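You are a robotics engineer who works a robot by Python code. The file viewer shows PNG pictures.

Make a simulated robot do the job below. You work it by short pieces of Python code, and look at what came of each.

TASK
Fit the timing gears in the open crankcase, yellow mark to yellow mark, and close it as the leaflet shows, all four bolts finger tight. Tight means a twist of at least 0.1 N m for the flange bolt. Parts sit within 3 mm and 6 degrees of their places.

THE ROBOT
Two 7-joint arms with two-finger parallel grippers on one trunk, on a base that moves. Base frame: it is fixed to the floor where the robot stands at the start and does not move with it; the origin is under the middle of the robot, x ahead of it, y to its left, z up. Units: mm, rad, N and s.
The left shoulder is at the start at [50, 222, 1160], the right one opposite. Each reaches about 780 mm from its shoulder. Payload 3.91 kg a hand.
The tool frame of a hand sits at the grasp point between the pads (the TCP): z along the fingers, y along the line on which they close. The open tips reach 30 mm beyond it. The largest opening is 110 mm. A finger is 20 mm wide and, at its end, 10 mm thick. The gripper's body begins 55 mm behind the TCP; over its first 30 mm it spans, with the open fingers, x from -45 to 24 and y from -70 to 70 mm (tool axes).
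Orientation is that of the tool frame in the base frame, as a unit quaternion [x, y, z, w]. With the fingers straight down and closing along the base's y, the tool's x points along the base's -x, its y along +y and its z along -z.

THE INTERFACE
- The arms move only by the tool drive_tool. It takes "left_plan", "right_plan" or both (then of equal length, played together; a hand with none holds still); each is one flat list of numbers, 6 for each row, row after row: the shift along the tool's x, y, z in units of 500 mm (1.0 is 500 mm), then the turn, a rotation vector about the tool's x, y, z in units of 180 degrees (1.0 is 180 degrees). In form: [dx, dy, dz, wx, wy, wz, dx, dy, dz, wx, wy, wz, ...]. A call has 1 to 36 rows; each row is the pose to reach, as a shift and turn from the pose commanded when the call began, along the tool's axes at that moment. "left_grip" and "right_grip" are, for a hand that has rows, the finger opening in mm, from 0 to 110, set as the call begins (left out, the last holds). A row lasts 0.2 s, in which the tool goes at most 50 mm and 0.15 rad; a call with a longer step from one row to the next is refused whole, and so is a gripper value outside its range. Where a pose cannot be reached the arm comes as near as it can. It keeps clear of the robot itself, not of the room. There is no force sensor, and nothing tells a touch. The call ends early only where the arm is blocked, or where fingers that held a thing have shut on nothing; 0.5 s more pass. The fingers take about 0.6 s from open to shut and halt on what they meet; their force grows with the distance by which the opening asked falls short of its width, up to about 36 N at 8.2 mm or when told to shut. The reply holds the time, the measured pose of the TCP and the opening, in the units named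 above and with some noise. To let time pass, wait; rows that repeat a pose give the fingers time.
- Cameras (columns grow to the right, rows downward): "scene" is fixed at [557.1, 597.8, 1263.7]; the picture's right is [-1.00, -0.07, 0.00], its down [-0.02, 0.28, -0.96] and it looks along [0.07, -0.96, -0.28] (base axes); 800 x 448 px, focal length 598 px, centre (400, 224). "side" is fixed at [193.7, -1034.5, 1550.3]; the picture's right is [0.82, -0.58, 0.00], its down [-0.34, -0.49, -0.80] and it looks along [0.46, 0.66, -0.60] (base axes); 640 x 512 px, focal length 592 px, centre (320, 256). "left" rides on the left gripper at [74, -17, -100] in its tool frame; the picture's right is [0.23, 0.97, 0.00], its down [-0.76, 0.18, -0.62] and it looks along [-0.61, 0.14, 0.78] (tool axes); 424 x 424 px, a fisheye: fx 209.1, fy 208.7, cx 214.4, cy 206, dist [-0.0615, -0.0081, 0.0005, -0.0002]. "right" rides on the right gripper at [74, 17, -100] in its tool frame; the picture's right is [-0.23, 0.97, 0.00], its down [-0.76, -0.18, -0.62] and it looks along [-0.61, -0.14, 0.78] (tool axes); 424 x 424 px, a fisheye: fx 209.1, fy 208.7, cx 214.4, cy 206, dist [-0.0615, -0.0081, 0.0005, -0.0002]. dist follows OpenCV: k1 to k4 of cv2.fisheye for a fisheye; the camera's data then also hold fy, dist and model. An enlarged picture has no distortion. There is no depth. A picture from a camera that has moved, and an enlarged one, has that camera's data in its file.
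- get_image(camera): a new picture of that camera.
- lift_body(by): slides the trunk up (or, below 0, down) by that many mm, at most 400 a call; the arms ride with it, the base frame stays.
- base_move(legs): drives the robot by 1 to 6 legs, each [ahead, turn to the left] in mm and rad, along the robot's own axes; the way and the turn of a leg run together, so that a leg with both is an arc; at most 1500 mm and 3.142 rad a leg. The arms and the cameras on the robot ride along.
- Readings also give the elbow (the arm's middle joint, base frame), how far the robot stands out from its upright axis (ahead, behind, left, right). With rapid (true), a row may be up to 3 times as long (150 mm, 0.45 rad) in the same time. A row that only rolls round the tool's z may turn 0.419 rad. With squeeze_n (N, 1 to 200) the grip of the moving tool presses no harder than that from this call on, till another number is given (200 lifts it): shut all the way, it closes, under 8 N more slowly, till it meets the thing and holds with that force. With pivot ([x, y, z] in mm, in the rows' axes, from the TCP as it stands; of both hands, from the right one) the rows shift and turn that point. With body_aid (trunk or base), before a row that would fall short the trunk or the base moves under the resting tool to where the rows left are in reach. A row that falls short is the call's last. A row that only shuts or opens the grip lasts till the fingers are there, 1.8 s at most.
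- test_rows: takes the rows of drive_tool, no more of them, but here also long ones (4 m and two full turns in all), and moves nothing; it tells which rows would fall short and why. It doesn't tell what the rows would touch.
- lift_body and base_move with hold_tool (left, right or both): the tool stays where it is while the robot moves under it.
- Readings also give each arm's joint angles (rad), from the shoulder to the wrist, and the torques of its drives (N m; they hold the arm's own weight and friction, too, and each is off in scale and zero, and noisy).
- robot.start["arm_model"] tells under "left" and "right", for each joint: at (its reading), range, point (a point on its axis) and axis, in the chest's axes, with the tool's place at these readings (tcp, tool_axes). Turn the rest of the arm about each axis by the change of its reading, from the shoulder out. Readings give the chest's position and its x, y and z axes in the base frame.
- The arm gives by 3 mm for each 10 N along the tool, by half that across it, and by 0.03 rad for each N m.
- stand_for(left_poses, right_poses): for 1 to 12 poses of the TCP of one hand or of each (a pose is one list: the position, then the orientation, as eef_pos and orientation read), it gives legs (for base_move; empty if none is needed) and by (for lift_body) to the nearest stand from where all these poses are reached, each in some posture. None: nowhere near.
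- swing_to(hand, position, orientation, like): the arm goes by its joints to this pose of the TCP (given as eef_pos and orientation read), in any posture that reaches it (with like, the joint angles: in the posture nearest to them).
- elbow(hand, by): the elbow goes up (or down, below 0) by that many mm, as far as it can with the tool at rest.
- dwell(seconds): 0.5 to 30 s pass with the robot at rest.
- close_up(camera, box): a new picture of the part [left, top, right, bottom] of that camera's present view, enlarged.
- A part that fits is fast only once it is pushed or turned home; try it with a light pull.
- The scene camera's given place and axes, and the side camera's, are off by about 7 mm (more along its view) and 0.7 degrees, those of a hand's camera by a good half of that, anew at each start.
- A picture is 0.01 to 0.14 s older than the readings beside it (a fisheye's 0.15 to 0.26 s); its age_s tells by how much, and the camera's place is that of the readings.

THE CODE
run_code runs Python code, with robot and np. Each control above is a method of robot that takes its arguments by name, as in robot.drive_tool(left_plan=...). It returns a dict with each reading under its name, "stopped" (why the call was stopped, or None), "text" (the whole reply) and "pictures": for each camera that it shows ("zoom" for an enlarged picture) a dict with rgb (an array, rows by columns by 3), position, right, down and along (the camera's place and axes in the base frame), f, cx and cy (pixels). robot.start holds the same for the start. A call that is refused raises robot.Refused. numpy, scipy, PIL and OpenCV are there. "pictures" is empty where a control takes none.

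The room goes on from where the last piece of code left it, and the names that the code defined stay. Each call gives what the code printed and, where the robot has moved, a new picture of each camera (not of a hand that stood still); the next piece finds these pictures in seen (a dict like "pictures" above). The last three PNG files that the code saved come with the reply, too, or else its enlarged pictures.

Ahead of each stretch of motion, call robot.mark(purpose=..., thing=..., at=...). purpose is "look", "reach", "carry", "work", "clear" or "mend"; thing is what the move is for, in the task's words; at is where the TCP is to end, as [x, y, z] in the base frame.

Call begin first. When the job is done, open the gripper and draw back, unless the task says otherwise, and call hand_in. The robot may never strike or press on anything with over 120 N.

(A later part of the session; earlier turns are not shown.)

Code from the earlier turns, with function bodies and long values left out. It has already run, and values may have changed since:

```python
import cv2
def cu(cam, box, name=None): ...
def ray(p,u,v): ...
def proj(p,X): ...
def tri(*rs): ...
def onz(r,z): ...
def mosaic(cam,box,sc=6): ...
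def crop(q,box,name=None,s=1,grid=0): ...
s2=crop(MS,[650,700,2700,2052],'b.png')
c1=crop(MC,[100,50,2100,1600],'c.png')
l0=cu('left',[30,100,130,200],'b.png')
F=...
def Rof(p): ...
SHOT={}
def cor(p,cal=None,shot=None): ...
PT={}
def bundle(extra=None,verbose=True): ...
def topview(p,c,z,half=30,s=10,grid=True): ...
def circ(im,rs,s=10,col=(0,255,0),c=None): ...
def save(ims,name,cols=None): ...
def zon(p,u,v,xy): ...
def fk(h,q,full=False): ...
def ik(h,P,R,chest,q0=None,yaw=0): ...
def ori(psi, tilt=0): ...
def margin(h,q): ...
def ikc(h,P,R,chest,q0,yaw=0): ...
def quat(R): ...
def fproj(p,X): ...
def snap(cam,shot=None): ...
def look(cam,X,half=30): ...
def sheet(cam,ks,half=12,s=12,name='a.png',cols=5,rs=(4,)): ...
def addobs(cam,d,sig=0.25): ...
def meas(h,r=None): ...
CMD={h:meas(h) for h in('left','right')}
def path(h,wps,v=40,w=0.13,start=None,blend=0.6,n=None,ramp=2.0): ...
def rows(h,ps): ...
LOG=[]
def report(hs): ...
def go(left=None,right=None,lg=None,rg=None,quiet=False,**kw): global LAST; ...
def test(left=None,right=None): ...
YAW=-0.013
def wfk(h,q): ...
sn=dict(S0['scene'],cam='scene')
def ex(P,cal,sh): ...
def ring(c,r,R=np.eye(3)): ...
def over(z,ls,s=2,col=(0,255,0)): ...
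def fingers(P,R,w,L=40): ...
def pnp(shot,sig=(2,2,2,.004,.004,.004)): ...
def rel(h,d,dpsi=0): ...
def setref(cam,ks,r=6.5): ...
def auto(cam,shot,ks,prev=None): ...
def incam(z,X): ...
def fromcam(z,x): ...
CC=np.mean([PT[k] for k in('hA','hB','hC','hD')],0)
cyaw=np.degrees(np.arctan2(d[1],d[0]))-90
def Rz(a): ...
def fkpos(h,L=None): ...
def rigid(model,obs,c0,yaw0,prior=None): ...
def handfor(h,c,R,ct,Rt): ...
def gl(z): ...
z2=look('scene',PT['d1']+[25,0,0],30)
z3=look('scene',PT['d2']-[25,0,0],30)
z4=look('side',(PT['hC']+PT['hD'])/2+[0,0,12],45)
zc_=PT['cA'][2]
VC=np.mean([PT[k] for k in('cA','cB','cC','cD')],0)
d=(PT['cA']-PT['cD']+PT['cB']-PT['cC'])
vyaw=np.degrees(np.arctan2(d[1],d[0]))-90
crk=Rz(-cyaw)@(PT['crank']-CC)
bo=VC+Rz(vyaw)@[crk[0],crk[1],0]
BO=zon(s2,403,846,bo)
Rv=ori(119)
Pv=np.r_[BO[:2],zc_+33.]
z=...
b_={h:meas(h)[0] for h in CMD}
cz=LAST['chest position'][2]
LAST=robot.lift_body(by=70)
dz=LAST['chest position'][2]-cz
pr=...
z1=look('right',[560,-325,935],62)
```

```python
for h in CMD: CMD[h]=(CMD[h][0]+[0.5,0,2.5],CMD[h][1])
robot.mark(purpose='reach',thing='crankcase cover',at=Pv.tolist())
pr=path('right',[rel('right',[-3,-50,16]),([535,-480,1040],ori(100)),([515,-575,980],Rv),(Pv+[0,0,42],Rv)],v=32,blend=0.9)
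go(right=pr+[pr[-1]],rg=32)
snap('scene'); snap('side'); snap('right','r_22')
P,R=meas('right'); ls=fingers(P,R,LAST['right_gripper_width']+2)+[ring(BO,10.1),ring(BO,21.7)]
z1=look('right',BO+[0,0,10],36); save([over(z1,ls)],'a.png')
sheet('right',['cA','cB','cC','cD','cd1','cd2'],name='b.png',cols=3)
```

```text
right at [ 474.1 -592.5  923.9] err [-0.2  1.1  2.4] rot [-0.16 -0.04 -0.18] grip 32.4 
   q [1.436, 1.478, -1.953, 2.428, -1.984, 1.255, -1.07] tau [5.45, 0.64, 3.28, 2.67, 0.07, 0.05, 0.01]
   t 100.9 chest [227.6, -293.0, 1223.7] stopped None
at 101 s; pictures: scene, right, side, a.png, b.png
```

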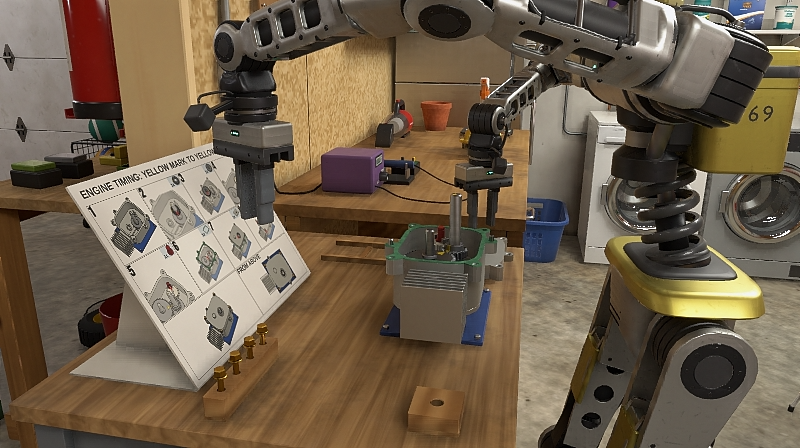

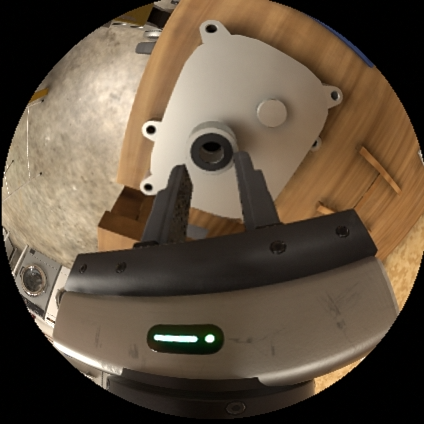

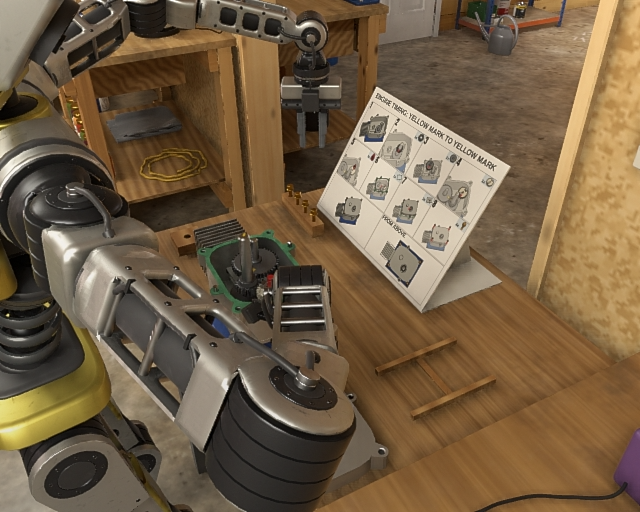

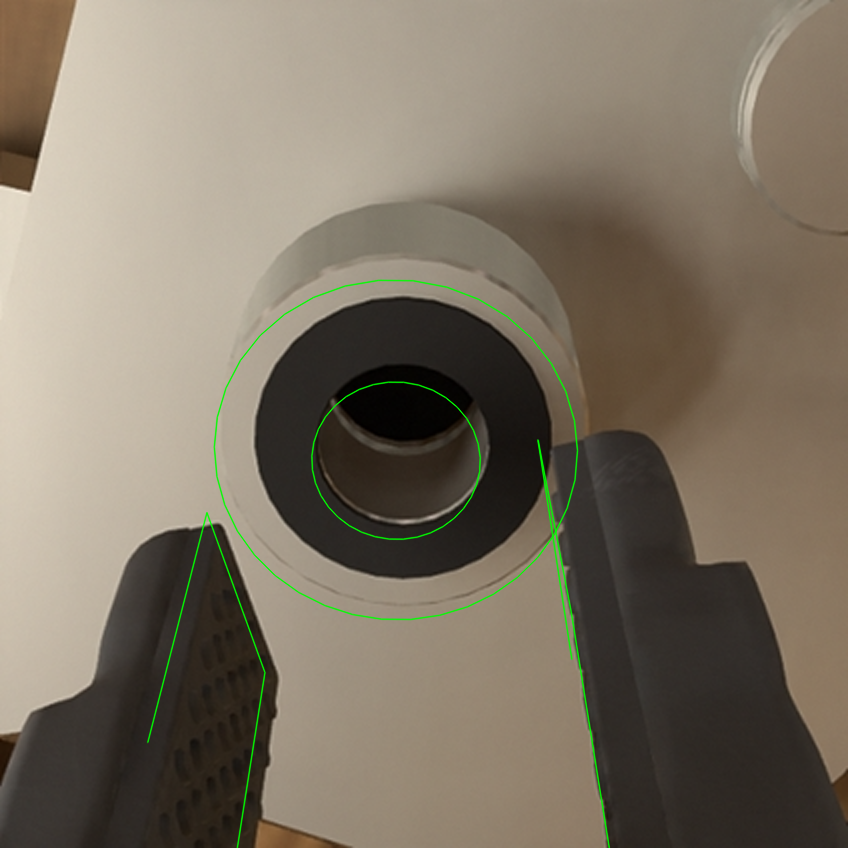

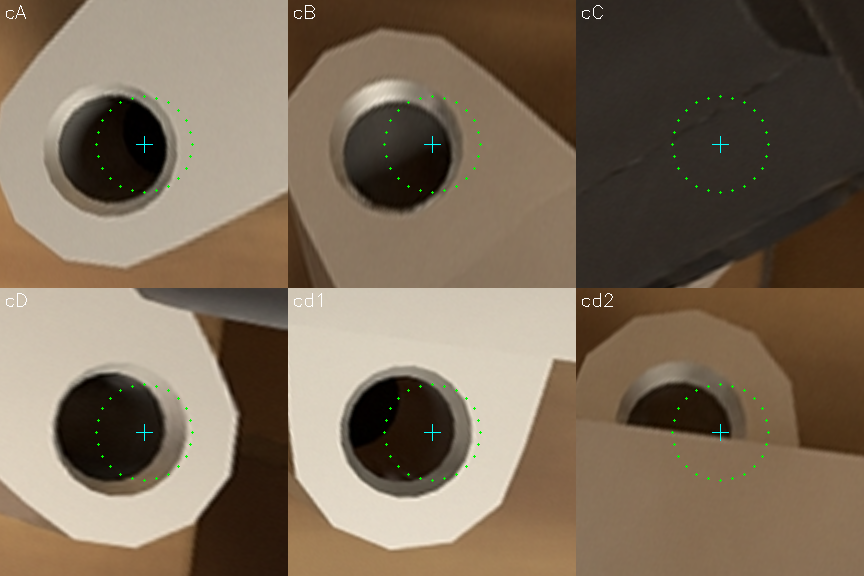

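```python
addobs('right',dict(cA=(110,149),cB=(396,146),cD=(120,430),cd1=(406,432),cd2=(681,428,.4))); pnp('r_22')
go(right=path('right',[Pv+[-0.3,1.3,-1.5]],v=11),rg=60)
go(right=[CMD['right']],rg=0)
robot.mark(purpose='carry',thing='crankcase cover',at=[535,-335,1007])
pr=path('right',[rel('right',[2,6,22])],v=7); go(right=pr+[pr[-1]])
snap('scene'); snap('side'); snap('right','r_23'); SHOT['r_23']=SHOT['r_22']
VM={k:Rz(-vyaw)@(PT[k]-VC) for k in('cA','cB','cC','cD','cd1','cd2')}; VM['boss']=Rz(-vyaw)@(BO-VC)
d=meas('right')[0]-meas('right',LOG[-2][0])[0]
ls=[ring(VC+d+Rz(vyaw)@m,5.5) for m in VM.values()]
z1=look('right',VC+d,110); z2=look('scene',PT['cd1']+d,30)
save([over(z1,ls),over(z2,ls)[:,400:1248]],'a.png')
```

```text
r_22 shift [-0.05 -2.49 -0.61] rot [-0.04 -0.08 -0.21] res 0.6
right at [ 475.7 -591.2  878.7] err [1.7 1.1 0.7] rot [-0.16 -0.04 -0.18] grip 60.6 
   q [1.379, 1.391, -2.066, 2.339, -2.112, 1.127, -1.007] tau [5.4, 1.56, 3.19, 2.89, -0.01, -0.04, -0.02]
   t 102.4 chest [225.9, -293.4, 1225.6] stopped None
right at [ 475.3 -591.4  878.7] err [1.3 0.9 0.7] rot [-0.2   0.12 -0.18] grip 43.2 
   q [1.377, 1.391, -2.065, 2.339, -2.11, 1.129, -1.007] tau [5.83, 1.69, 3.2, 2.9, 0.04, -0.07, -0.05]
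   t 103.4 chest [225.9, -293.5, 1225.5] stopped None
right at [ 476.  -585.9  901.4] err [0.  0.4 1.4] rot [-0.1   0.06 -0.18] grip 43.2 
   q [1.415, 1.41, -2.023, 2.386, -2.053, 1.19, -1.011] tau [7.2, 0.85, 4.59, 3.43, -0.09, -0.2, 0.0]
   t 105.0 chest [226.1, -293.8, 1225.5] stopped None
at 105 s; pictures: scene, right, side, a.png
```

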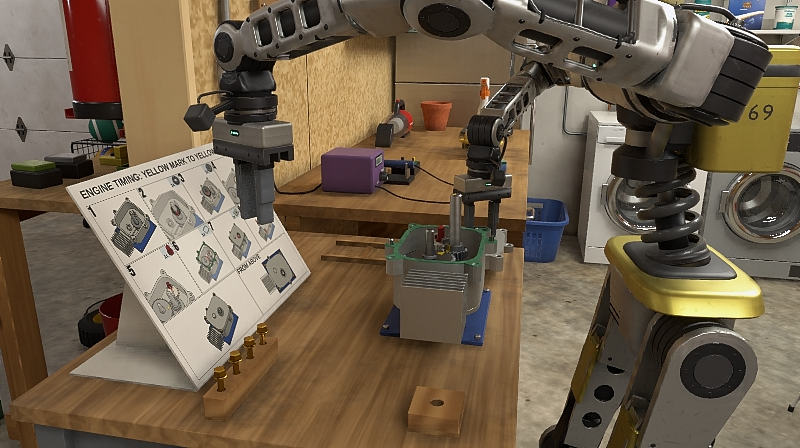

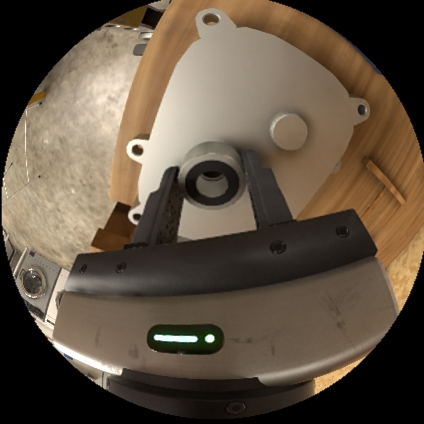

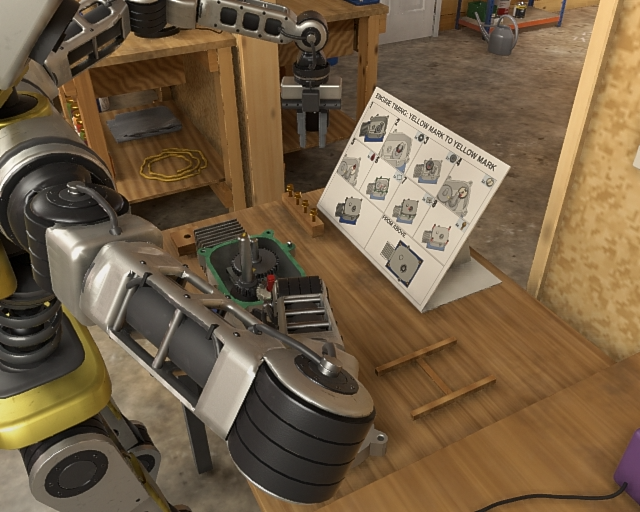

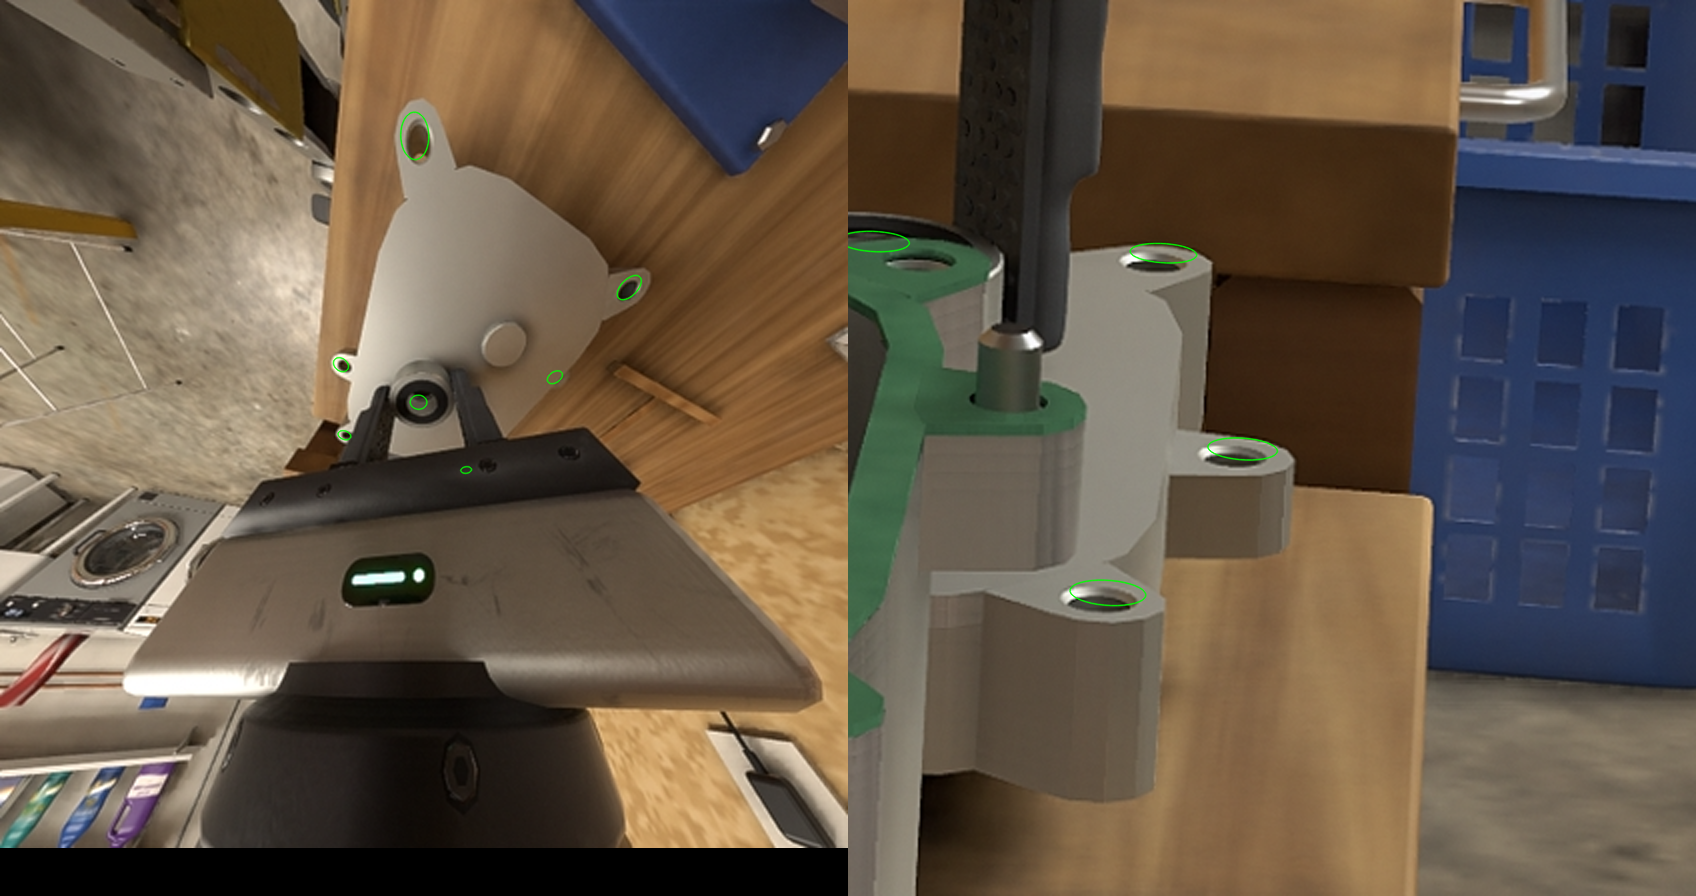

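```python
K=PT['crank']; Rv2=Rz(cyaw-vyaw)@Rv
pr=path('right',[[530,-578,990],([546,-556,1098],Rv2),[541,-450,1108],[K[0]+.5,K[1]-0.5,1106],[K[0]+.5,K[1]-0.5,1089]],v=28,blend=0.7,ramp=3)
test(right=pr); go(right=pr+[pr[-1]]*2)
def vl(z): return [ring(np.r_[CC[:2],z]+Rz(cyaw)@m,5.5 if k!='boss' else 17.5) for k,m in VM.items()]
snap('scene'); snap('side'); snap('right','r_24')
zt=meas('right')[0][2]-32.2
z2=look('scene',[505,-322,zt],30); z3=look('scene',[610,-322,zt],30); z4=look('side',[550,-370,zt],70)
save([over(z3,vl(zt))[100:800,400:1300],over(z2,vl(zt))[100:800,300:1200]],'a.png'); save([over(z4,vl(zt))],'b.png')
```

```text
every row is in reach
right at [ 536.  -335.2 1092.5] err [0.6 0.5 3.5] rot [-0.1   0.06 -0.32] grip 43.2 
   q [1.862, 0.419, -1.648, 2.107, -1.318, 1.473, -0.422] tau [14.45, 1.23, 6.66, -1.7, -0.07, -0.07, -0.06]
   t 109.3 chest [226.4, -292.5, 1225.4] stopped None
at 109 s; pictures: scene, right, side, a.png, b.png
```

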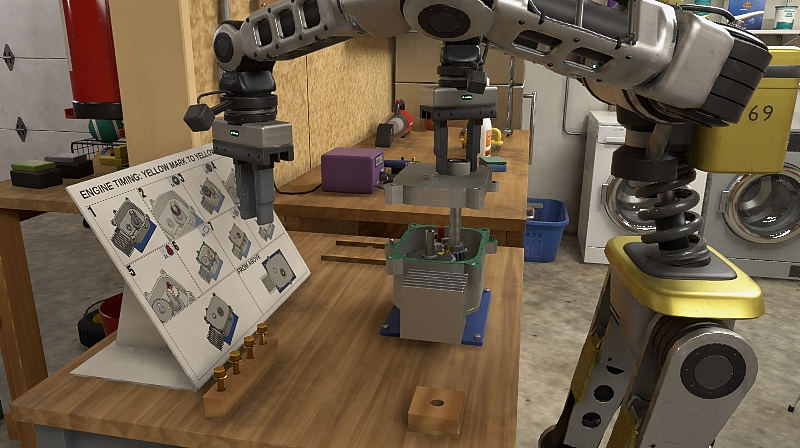

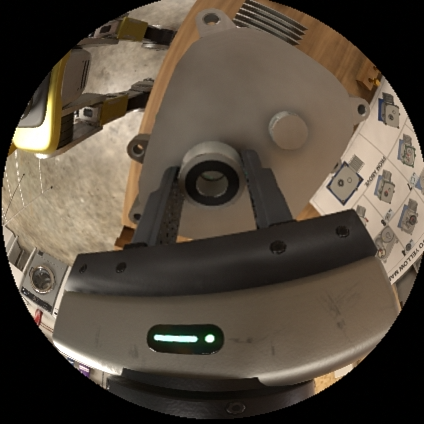

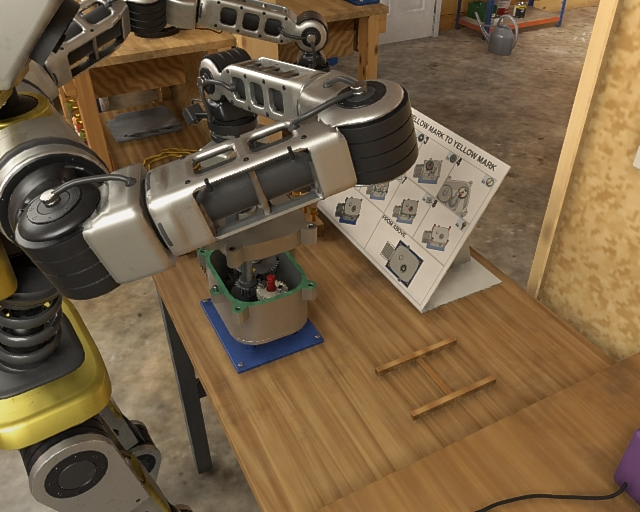

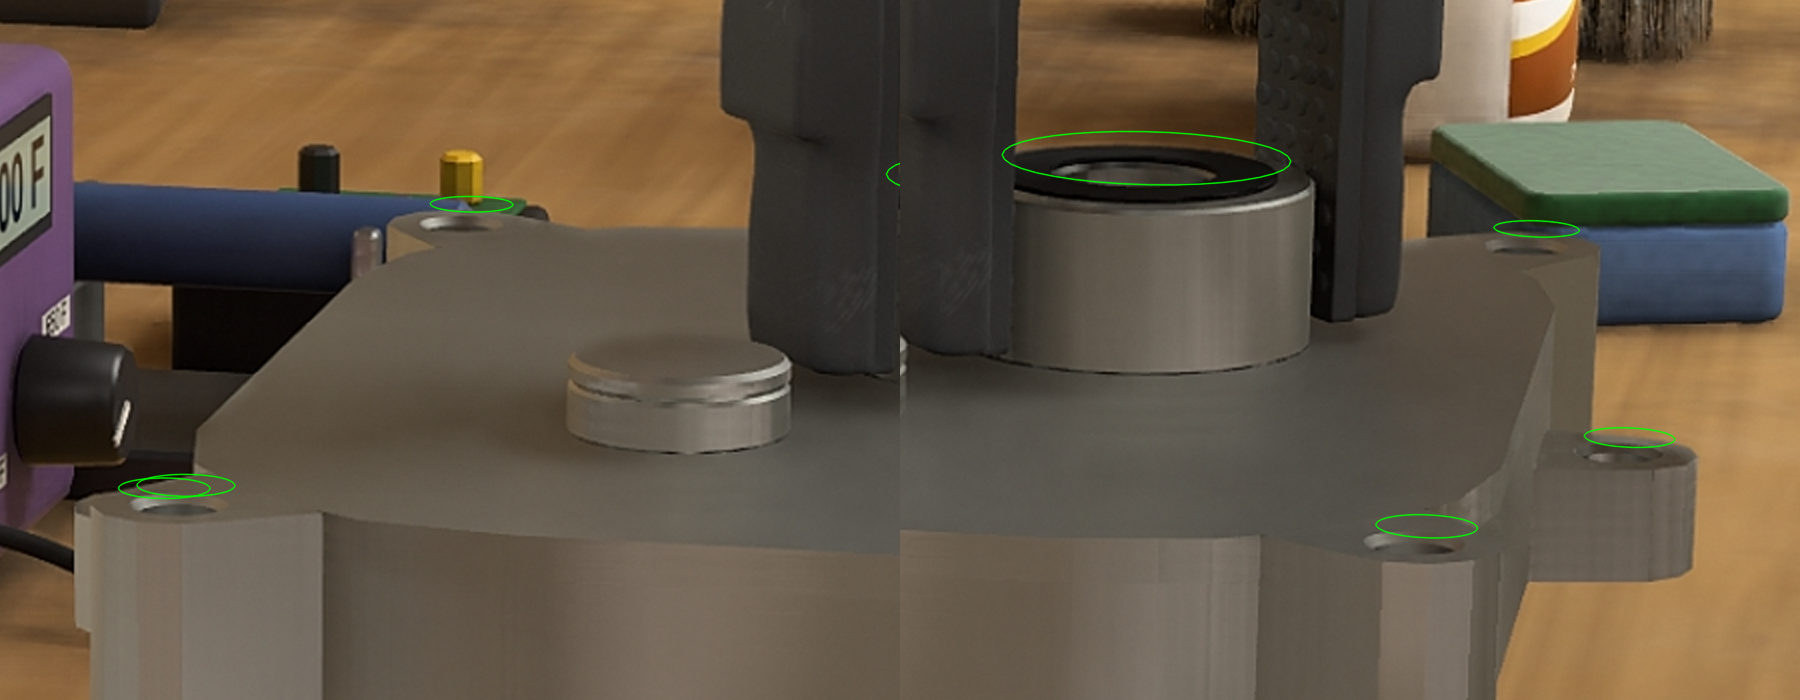

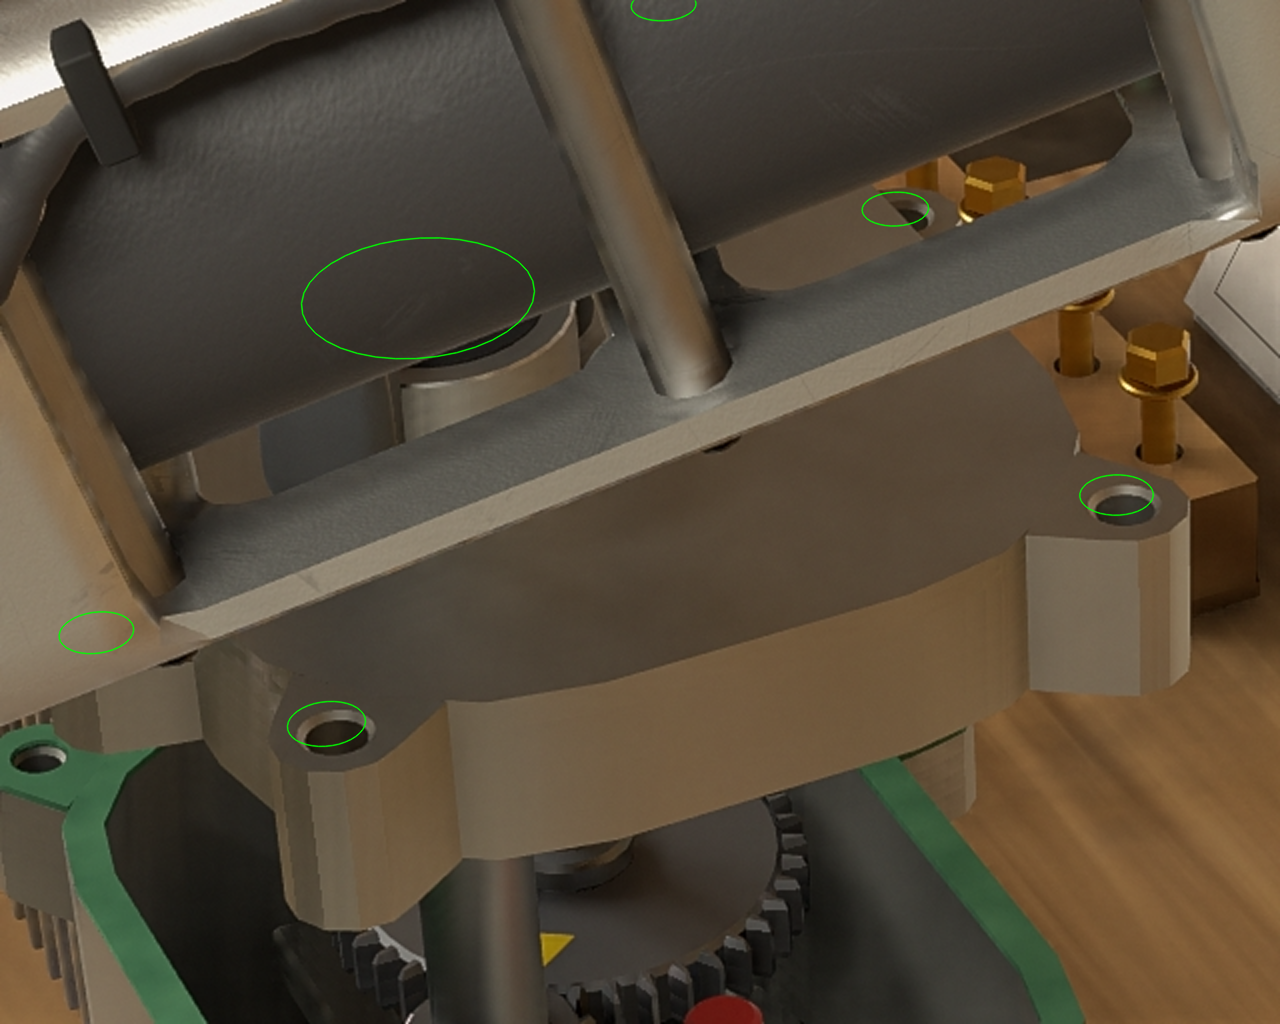

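```python
def o3(k,u,v): return (z3,k,(u+400)/2,(v+100)/2)
def o2(k,u,v): return (z2,k,(u-600)/2,(v+100)/2)
def o4(k,u,v): return (z4,k,u/2,v/2)
obs=[o3('cC',462,223),o3('cB',176,507),o2('cA',1414,545),o2('cd1',1619,452),o2('cD',1527,245),o2('boss',1134,174),o4('cD',336,732),o4('cC',1124,505)]
c_,R_=rigid(VM,obs,np.r_[CC[:2],zt],cyaw); print(c_-CC,c_+R_@(VM['boss']-[0,0,30])-K)
```

```text
c [ 557.63 -322.47 1058.05] rot(uvw) [-0.02  0.21  0.02] res 0.6
[  1.25    0.053 114.379] [ 1.274  0.019 24.527]
at 109 s; pictures: none, as the robot has not moved
```

```python
def patch(z,X,r,s=10):
    q=cor(z); d=X-q['position']; d/=np.linalg.norm(d); a=np.cross(d,[0,0,1]); a/=np.linalg.norm(a); b=np.cross(d,a); n=int(2*r*s)
    jj,ii=np.meshgrid(np.arange(n),np.arange(n)); Y=X+(jj[...,None]/s-r)*a+(ii[...,None]/s-r)*b
    uv=proj(q,Y).astype(np.float32)
    return cv2.cvtColor(cv2.remap(z['rgb'],uv[...,0]-.5,uv[...,1]-.5,cv2.INTER_CUBIC),cv2.COLOR_RGB2GRAY),a,b
TP={(z['cam'],k):patch(z,c_+R_@VM[k],7)[0][(45 if z['cam']=='scene' else 25):-(45 if z['cam']=='scene' else 25)] for z,k,u,v in obs}
def track(c,R):
    snap('scene'); snap('side'); ob=[]
    for (cam,k),t in TP.items():
        X=c+R@VM[k]; z=look(cam,X,15); g,a,b=patch(z,X,13)
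        _,sc,_,loc=cv2.minMaxLoc(cv2.matchTemplate(g,t,cv2.TM_CCOEFF_NORMED)); print(k,round(sc,2),end='; ')
        if sc>.7: ob.append((z,k,*proj(cor(z),X+((loc[0]+t.shape[1]/2)/10-13)*a+((loc[1]+t.shape[0]/2)/10-13)*b)))
    c,R=rigid(VM,ob,c,cyaw); print('offset',c-CC)
    for z,k,u,v in ob:
        m=45 if z['cam']=='scene' else 25; TP[z['cam'],k]=patch(z,c+R@VM[k],7)[0][m:-m]
    return c,R
Pt,Rt=handfor('right',c_,R_,np.r_[CC[0]+0.3,CC[1],c_[2]-9],Rz(cyaw))
pr=path('right',[(Pt,Rt)],v=5); go(right=pr+[pr[-1]])
c_,R_=track(np.r_[CC[:2],c_[2]-9],Rz(cyaw))
```

```text
right at [ 534.8 -335.1 1082.3] err [0.5 0.7 2.4] rot [-0.09  0.27 -0.31] grip 43.2 
   q [1.847, 0.419, -1.662, 2.119, -1.342, 1.461, -0.412] tau [13.32, 1.33, 6.04, -1.23, -0.23, -0.24, -0.08]
   t 110.5 chest [226.5, -292.5, 1225.4] stopped None
cC 0.86; cB 0.78; cA 0.85; cd1 0.82; cD 0.85; boss 0.83; cD 0.94; cC 0.94; c [ 556.13 -323.08 1049.2 ] rot(uvw) [-0.02  0.32 -0.  ] res 6.2
offset [ -0.249  -0.555 105.528]
at 111 s; pictures: scene, right, side, 489_zoom.png, 490_zoom.png, 491_zoom.png
```

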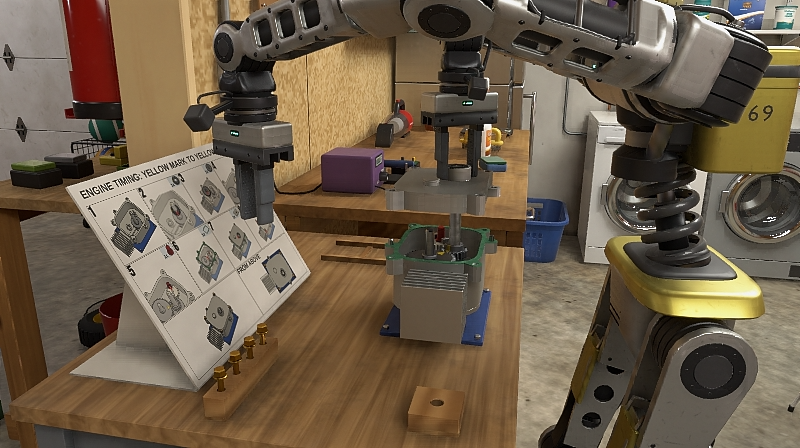

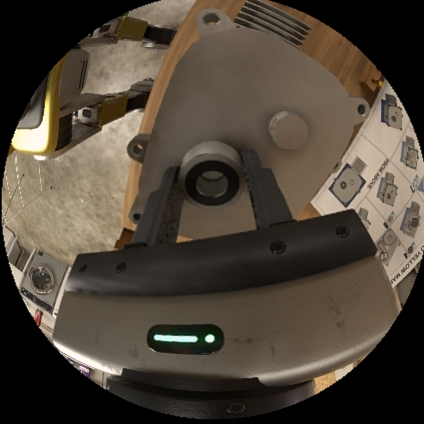

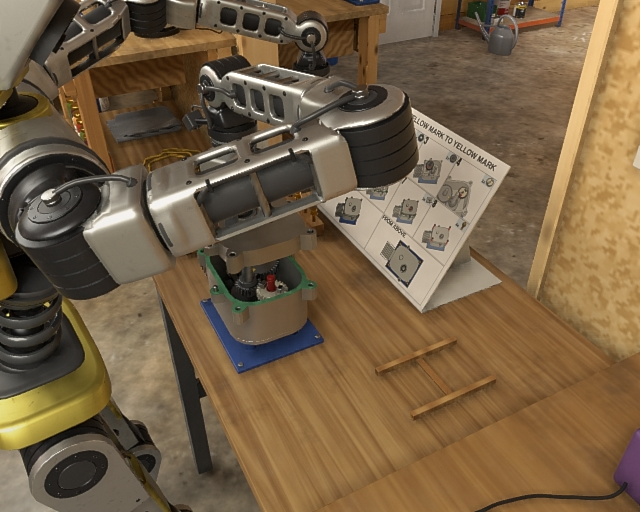

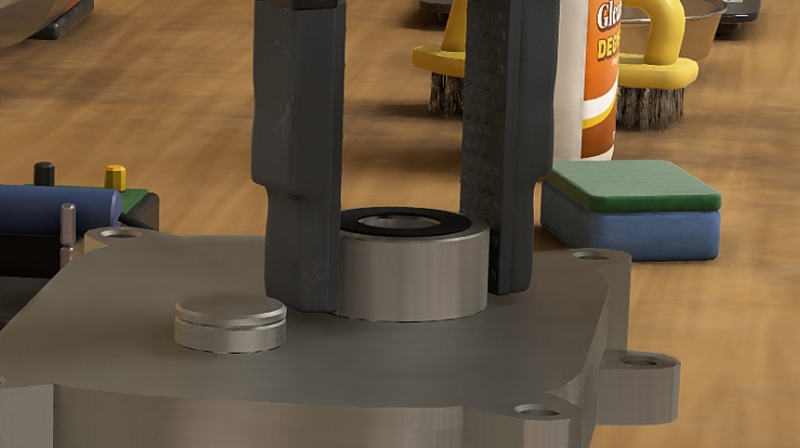

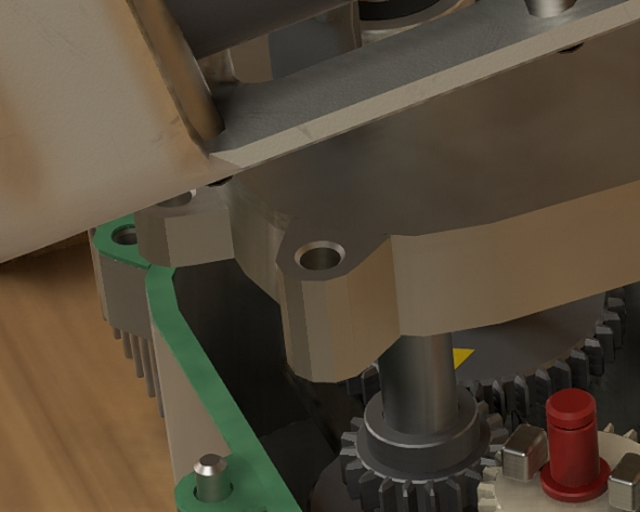

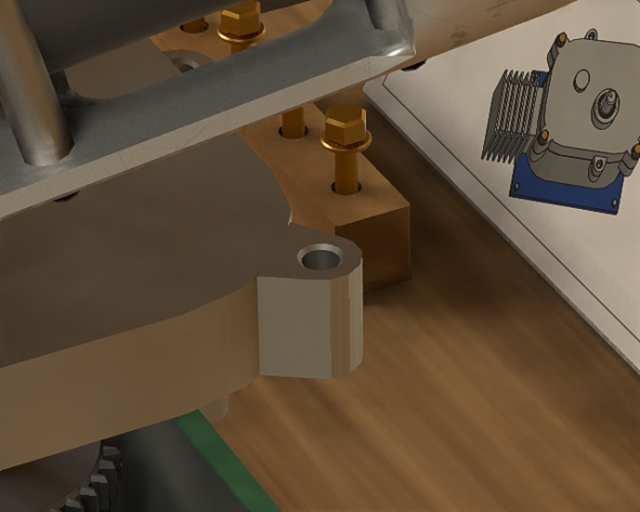

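```python
go(right=path('right',[rel('right',[0,0.2,-22])],v=6))
e=meas('right')[0]-CMD['right'][0]
if e[2]<4.5:
    pr=path('right',[rel('right',[0,0,-37])],v=8); go(right=pr+[pr[-1]])
zt=meas('right')[0][2]-33.5
snap('scene'); snap('side')
z2=look('scene',[505,-322,zt-15],30); z3=look('scene',[610,-322,zt-15],30); z4=look('side',[550,-370,zt-10],70)
save([over(z3,vl(zt))[:,400:1300],over(z2,vl(zt))[:,300:1200]],'a.png'); save([over(z4,vl(zt))],'b.png')
```

```text
right at [ 534.7 -334.9 1059.8] err [0.4 0.7 1.9] rot [-0.09  0.27 -0.31] grip 43.2 
   q [1.805, 0.414, -1.702, 2.128, -1.405, 1.429, -0.401] tau [13.94, 0.42, 6.45, -1.44, -0.18, -0.17, -0.03]
   t 111.9 chest [226.5, -292.5, 1225.4] stopped None
right at [ 533.6 -334.9 1022.3] err [-0.7  0.7  1.4] rot [ 0.05  0.06 -0.21] grip 43.2 
   q [1.737, 0.401, -1.77, 2.135, -1.515, 1.379, -0.375] tau [13.7, 0.15, 6.29, -0.07, -0.18, -0.07, -0.03]
   t 113.7 chest [226.5, -292.5, 1225.4] stopped None
at 114 s; pictures: scene, right, side, a.png, b.png
```

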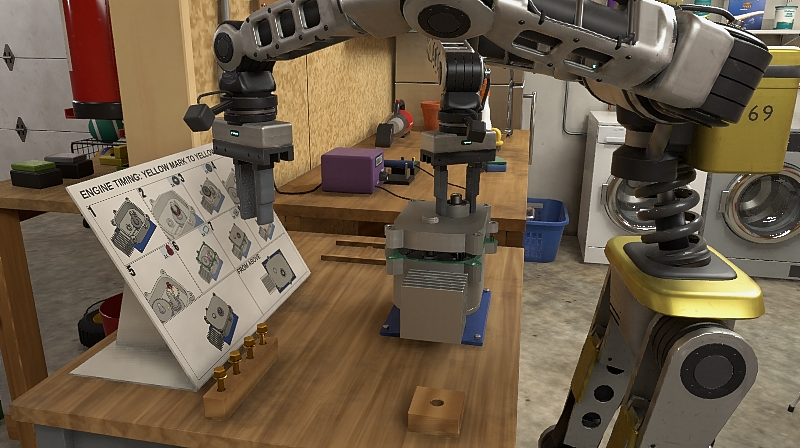

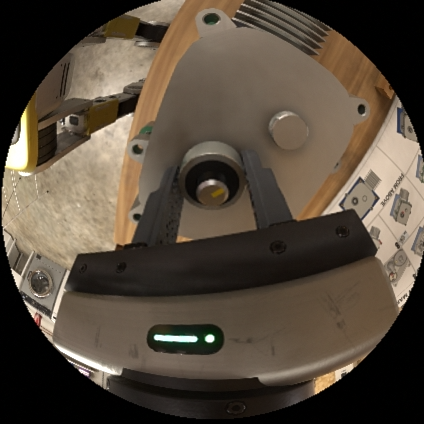

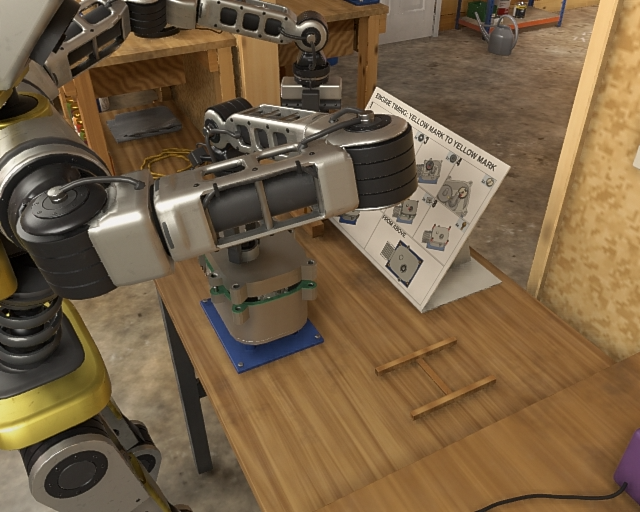

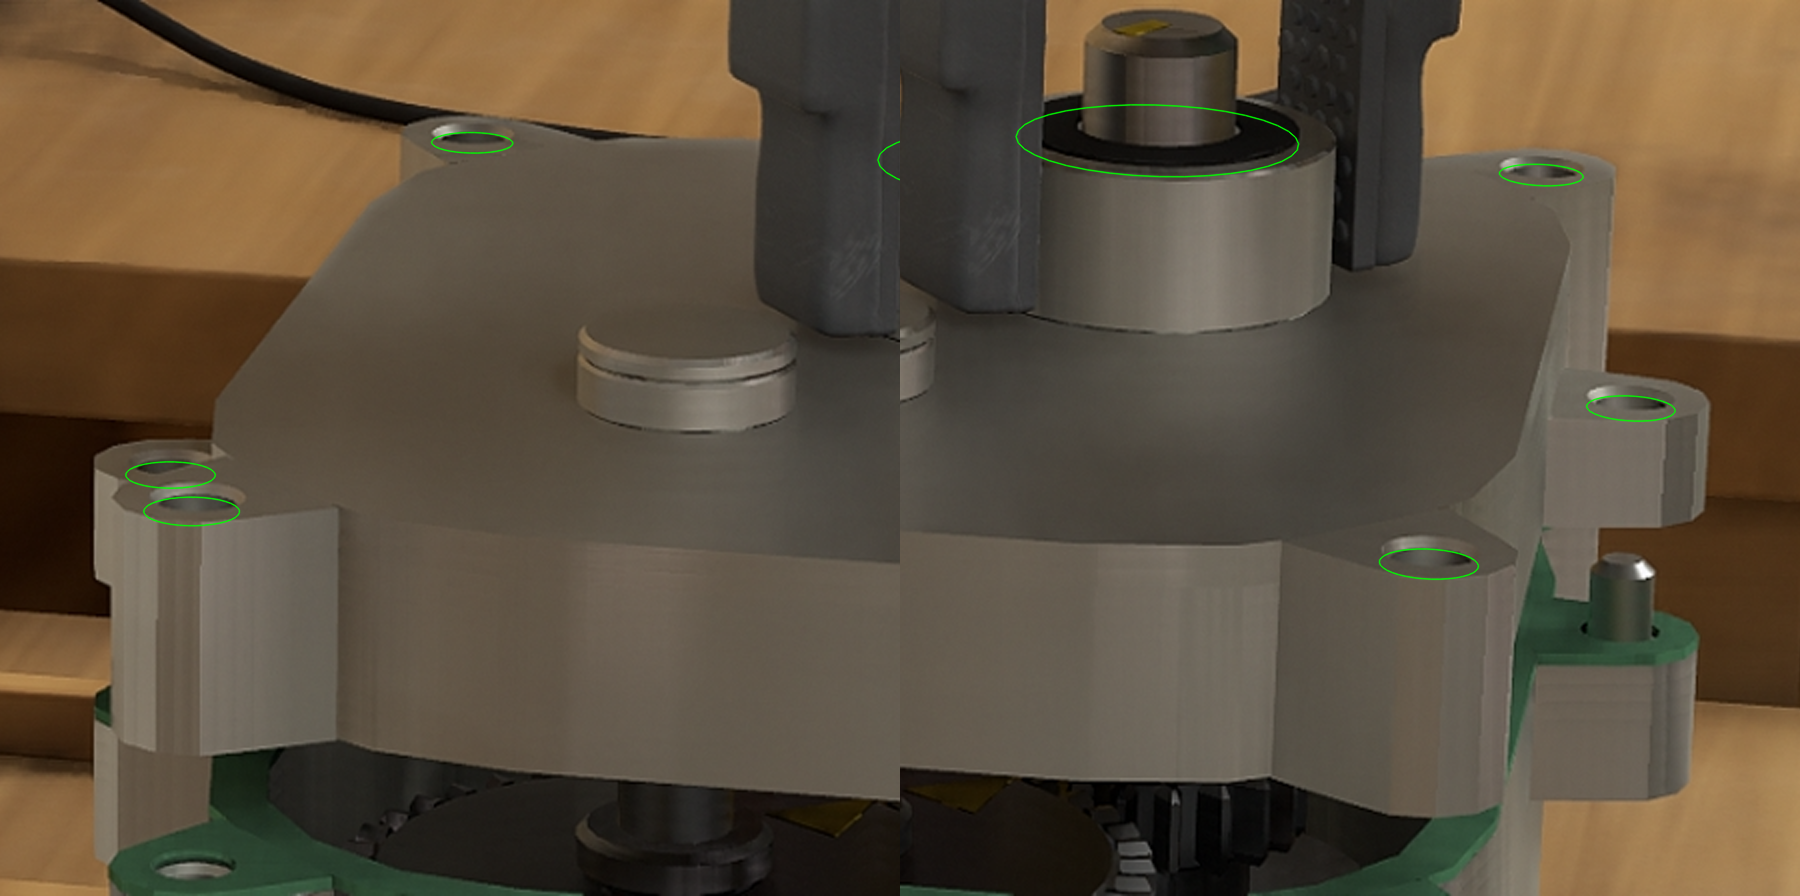

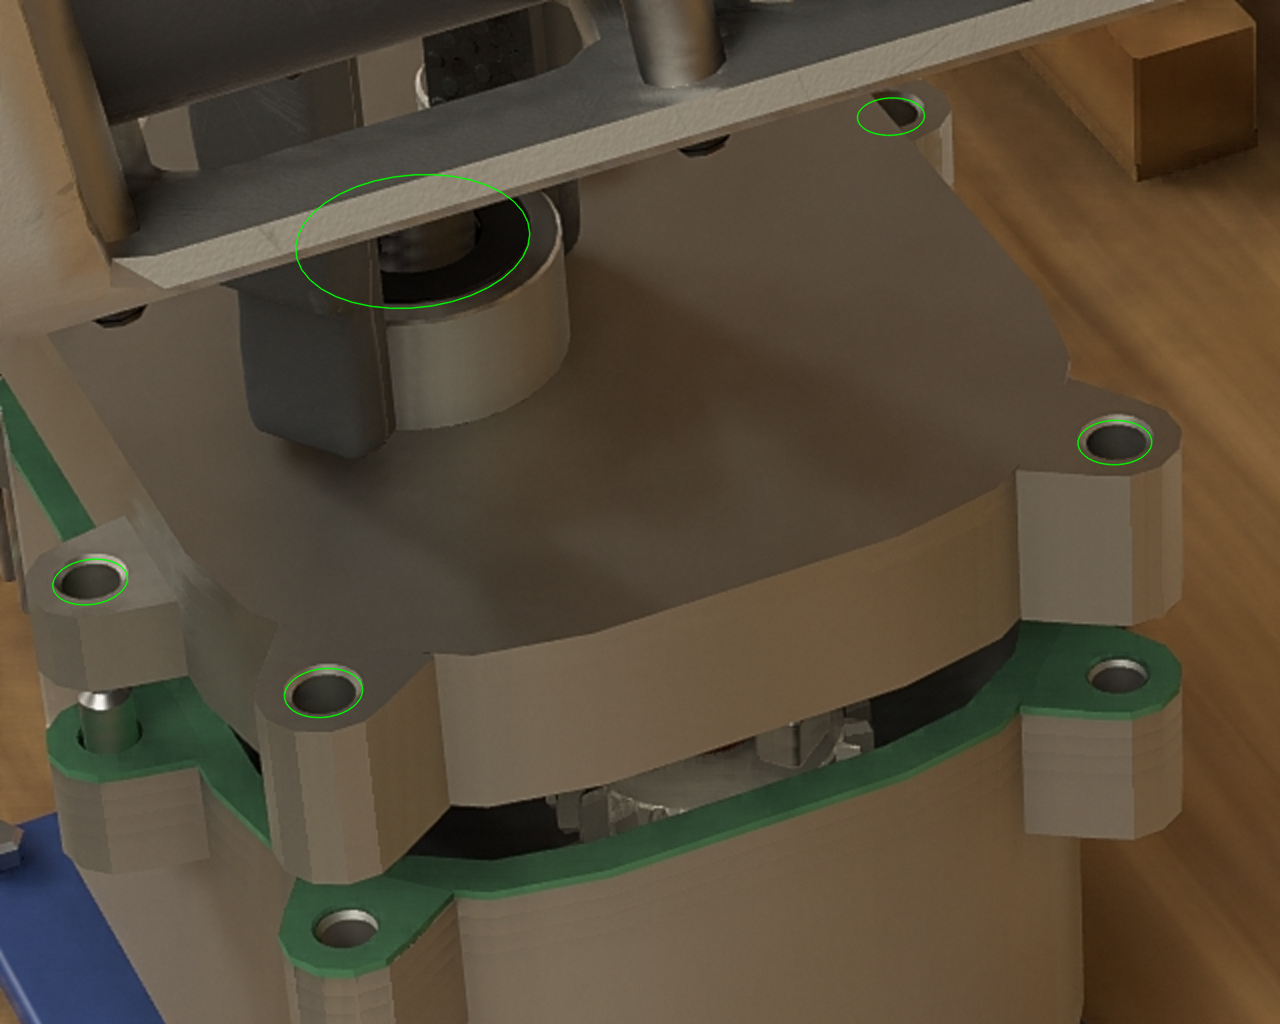

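```python
pr=path('right',[rel('right',[0,0,-19.5])],v=4); go(right=pr+[pr[-1]])
zt=973.9
snap('scene'); snap('side')
z2=look('scene',[505,-322,zt-15],30); z3=look('scene',[610,-322,zt-15],30); z4=look('side',[550,-370,zt-10],70)
save([over(z3,vl(zt))[:,400:1300],over(z2,vl(zt))[:,300:1200]],'a.png'); save([over(z4,vl(zt))],'b.png')
```

```text
right at [ 535.  -333.7 1006.2] err [0.7 1.9 4.8] rot [-0.26 -0.02 -0.46] grip 43.2 
   q [1.703, 0.393, -1.801, 2.129, -1.564, 1.358, -0.365] tau [12.36, 1.01, 4.14, 0.59, -0.18, 0.34, -0.1]
   t 115.4 chest [226.0, -292.2, 1225.5] stopped None
at 115 s; pictures: scene, right, side, a.png, b.png
```

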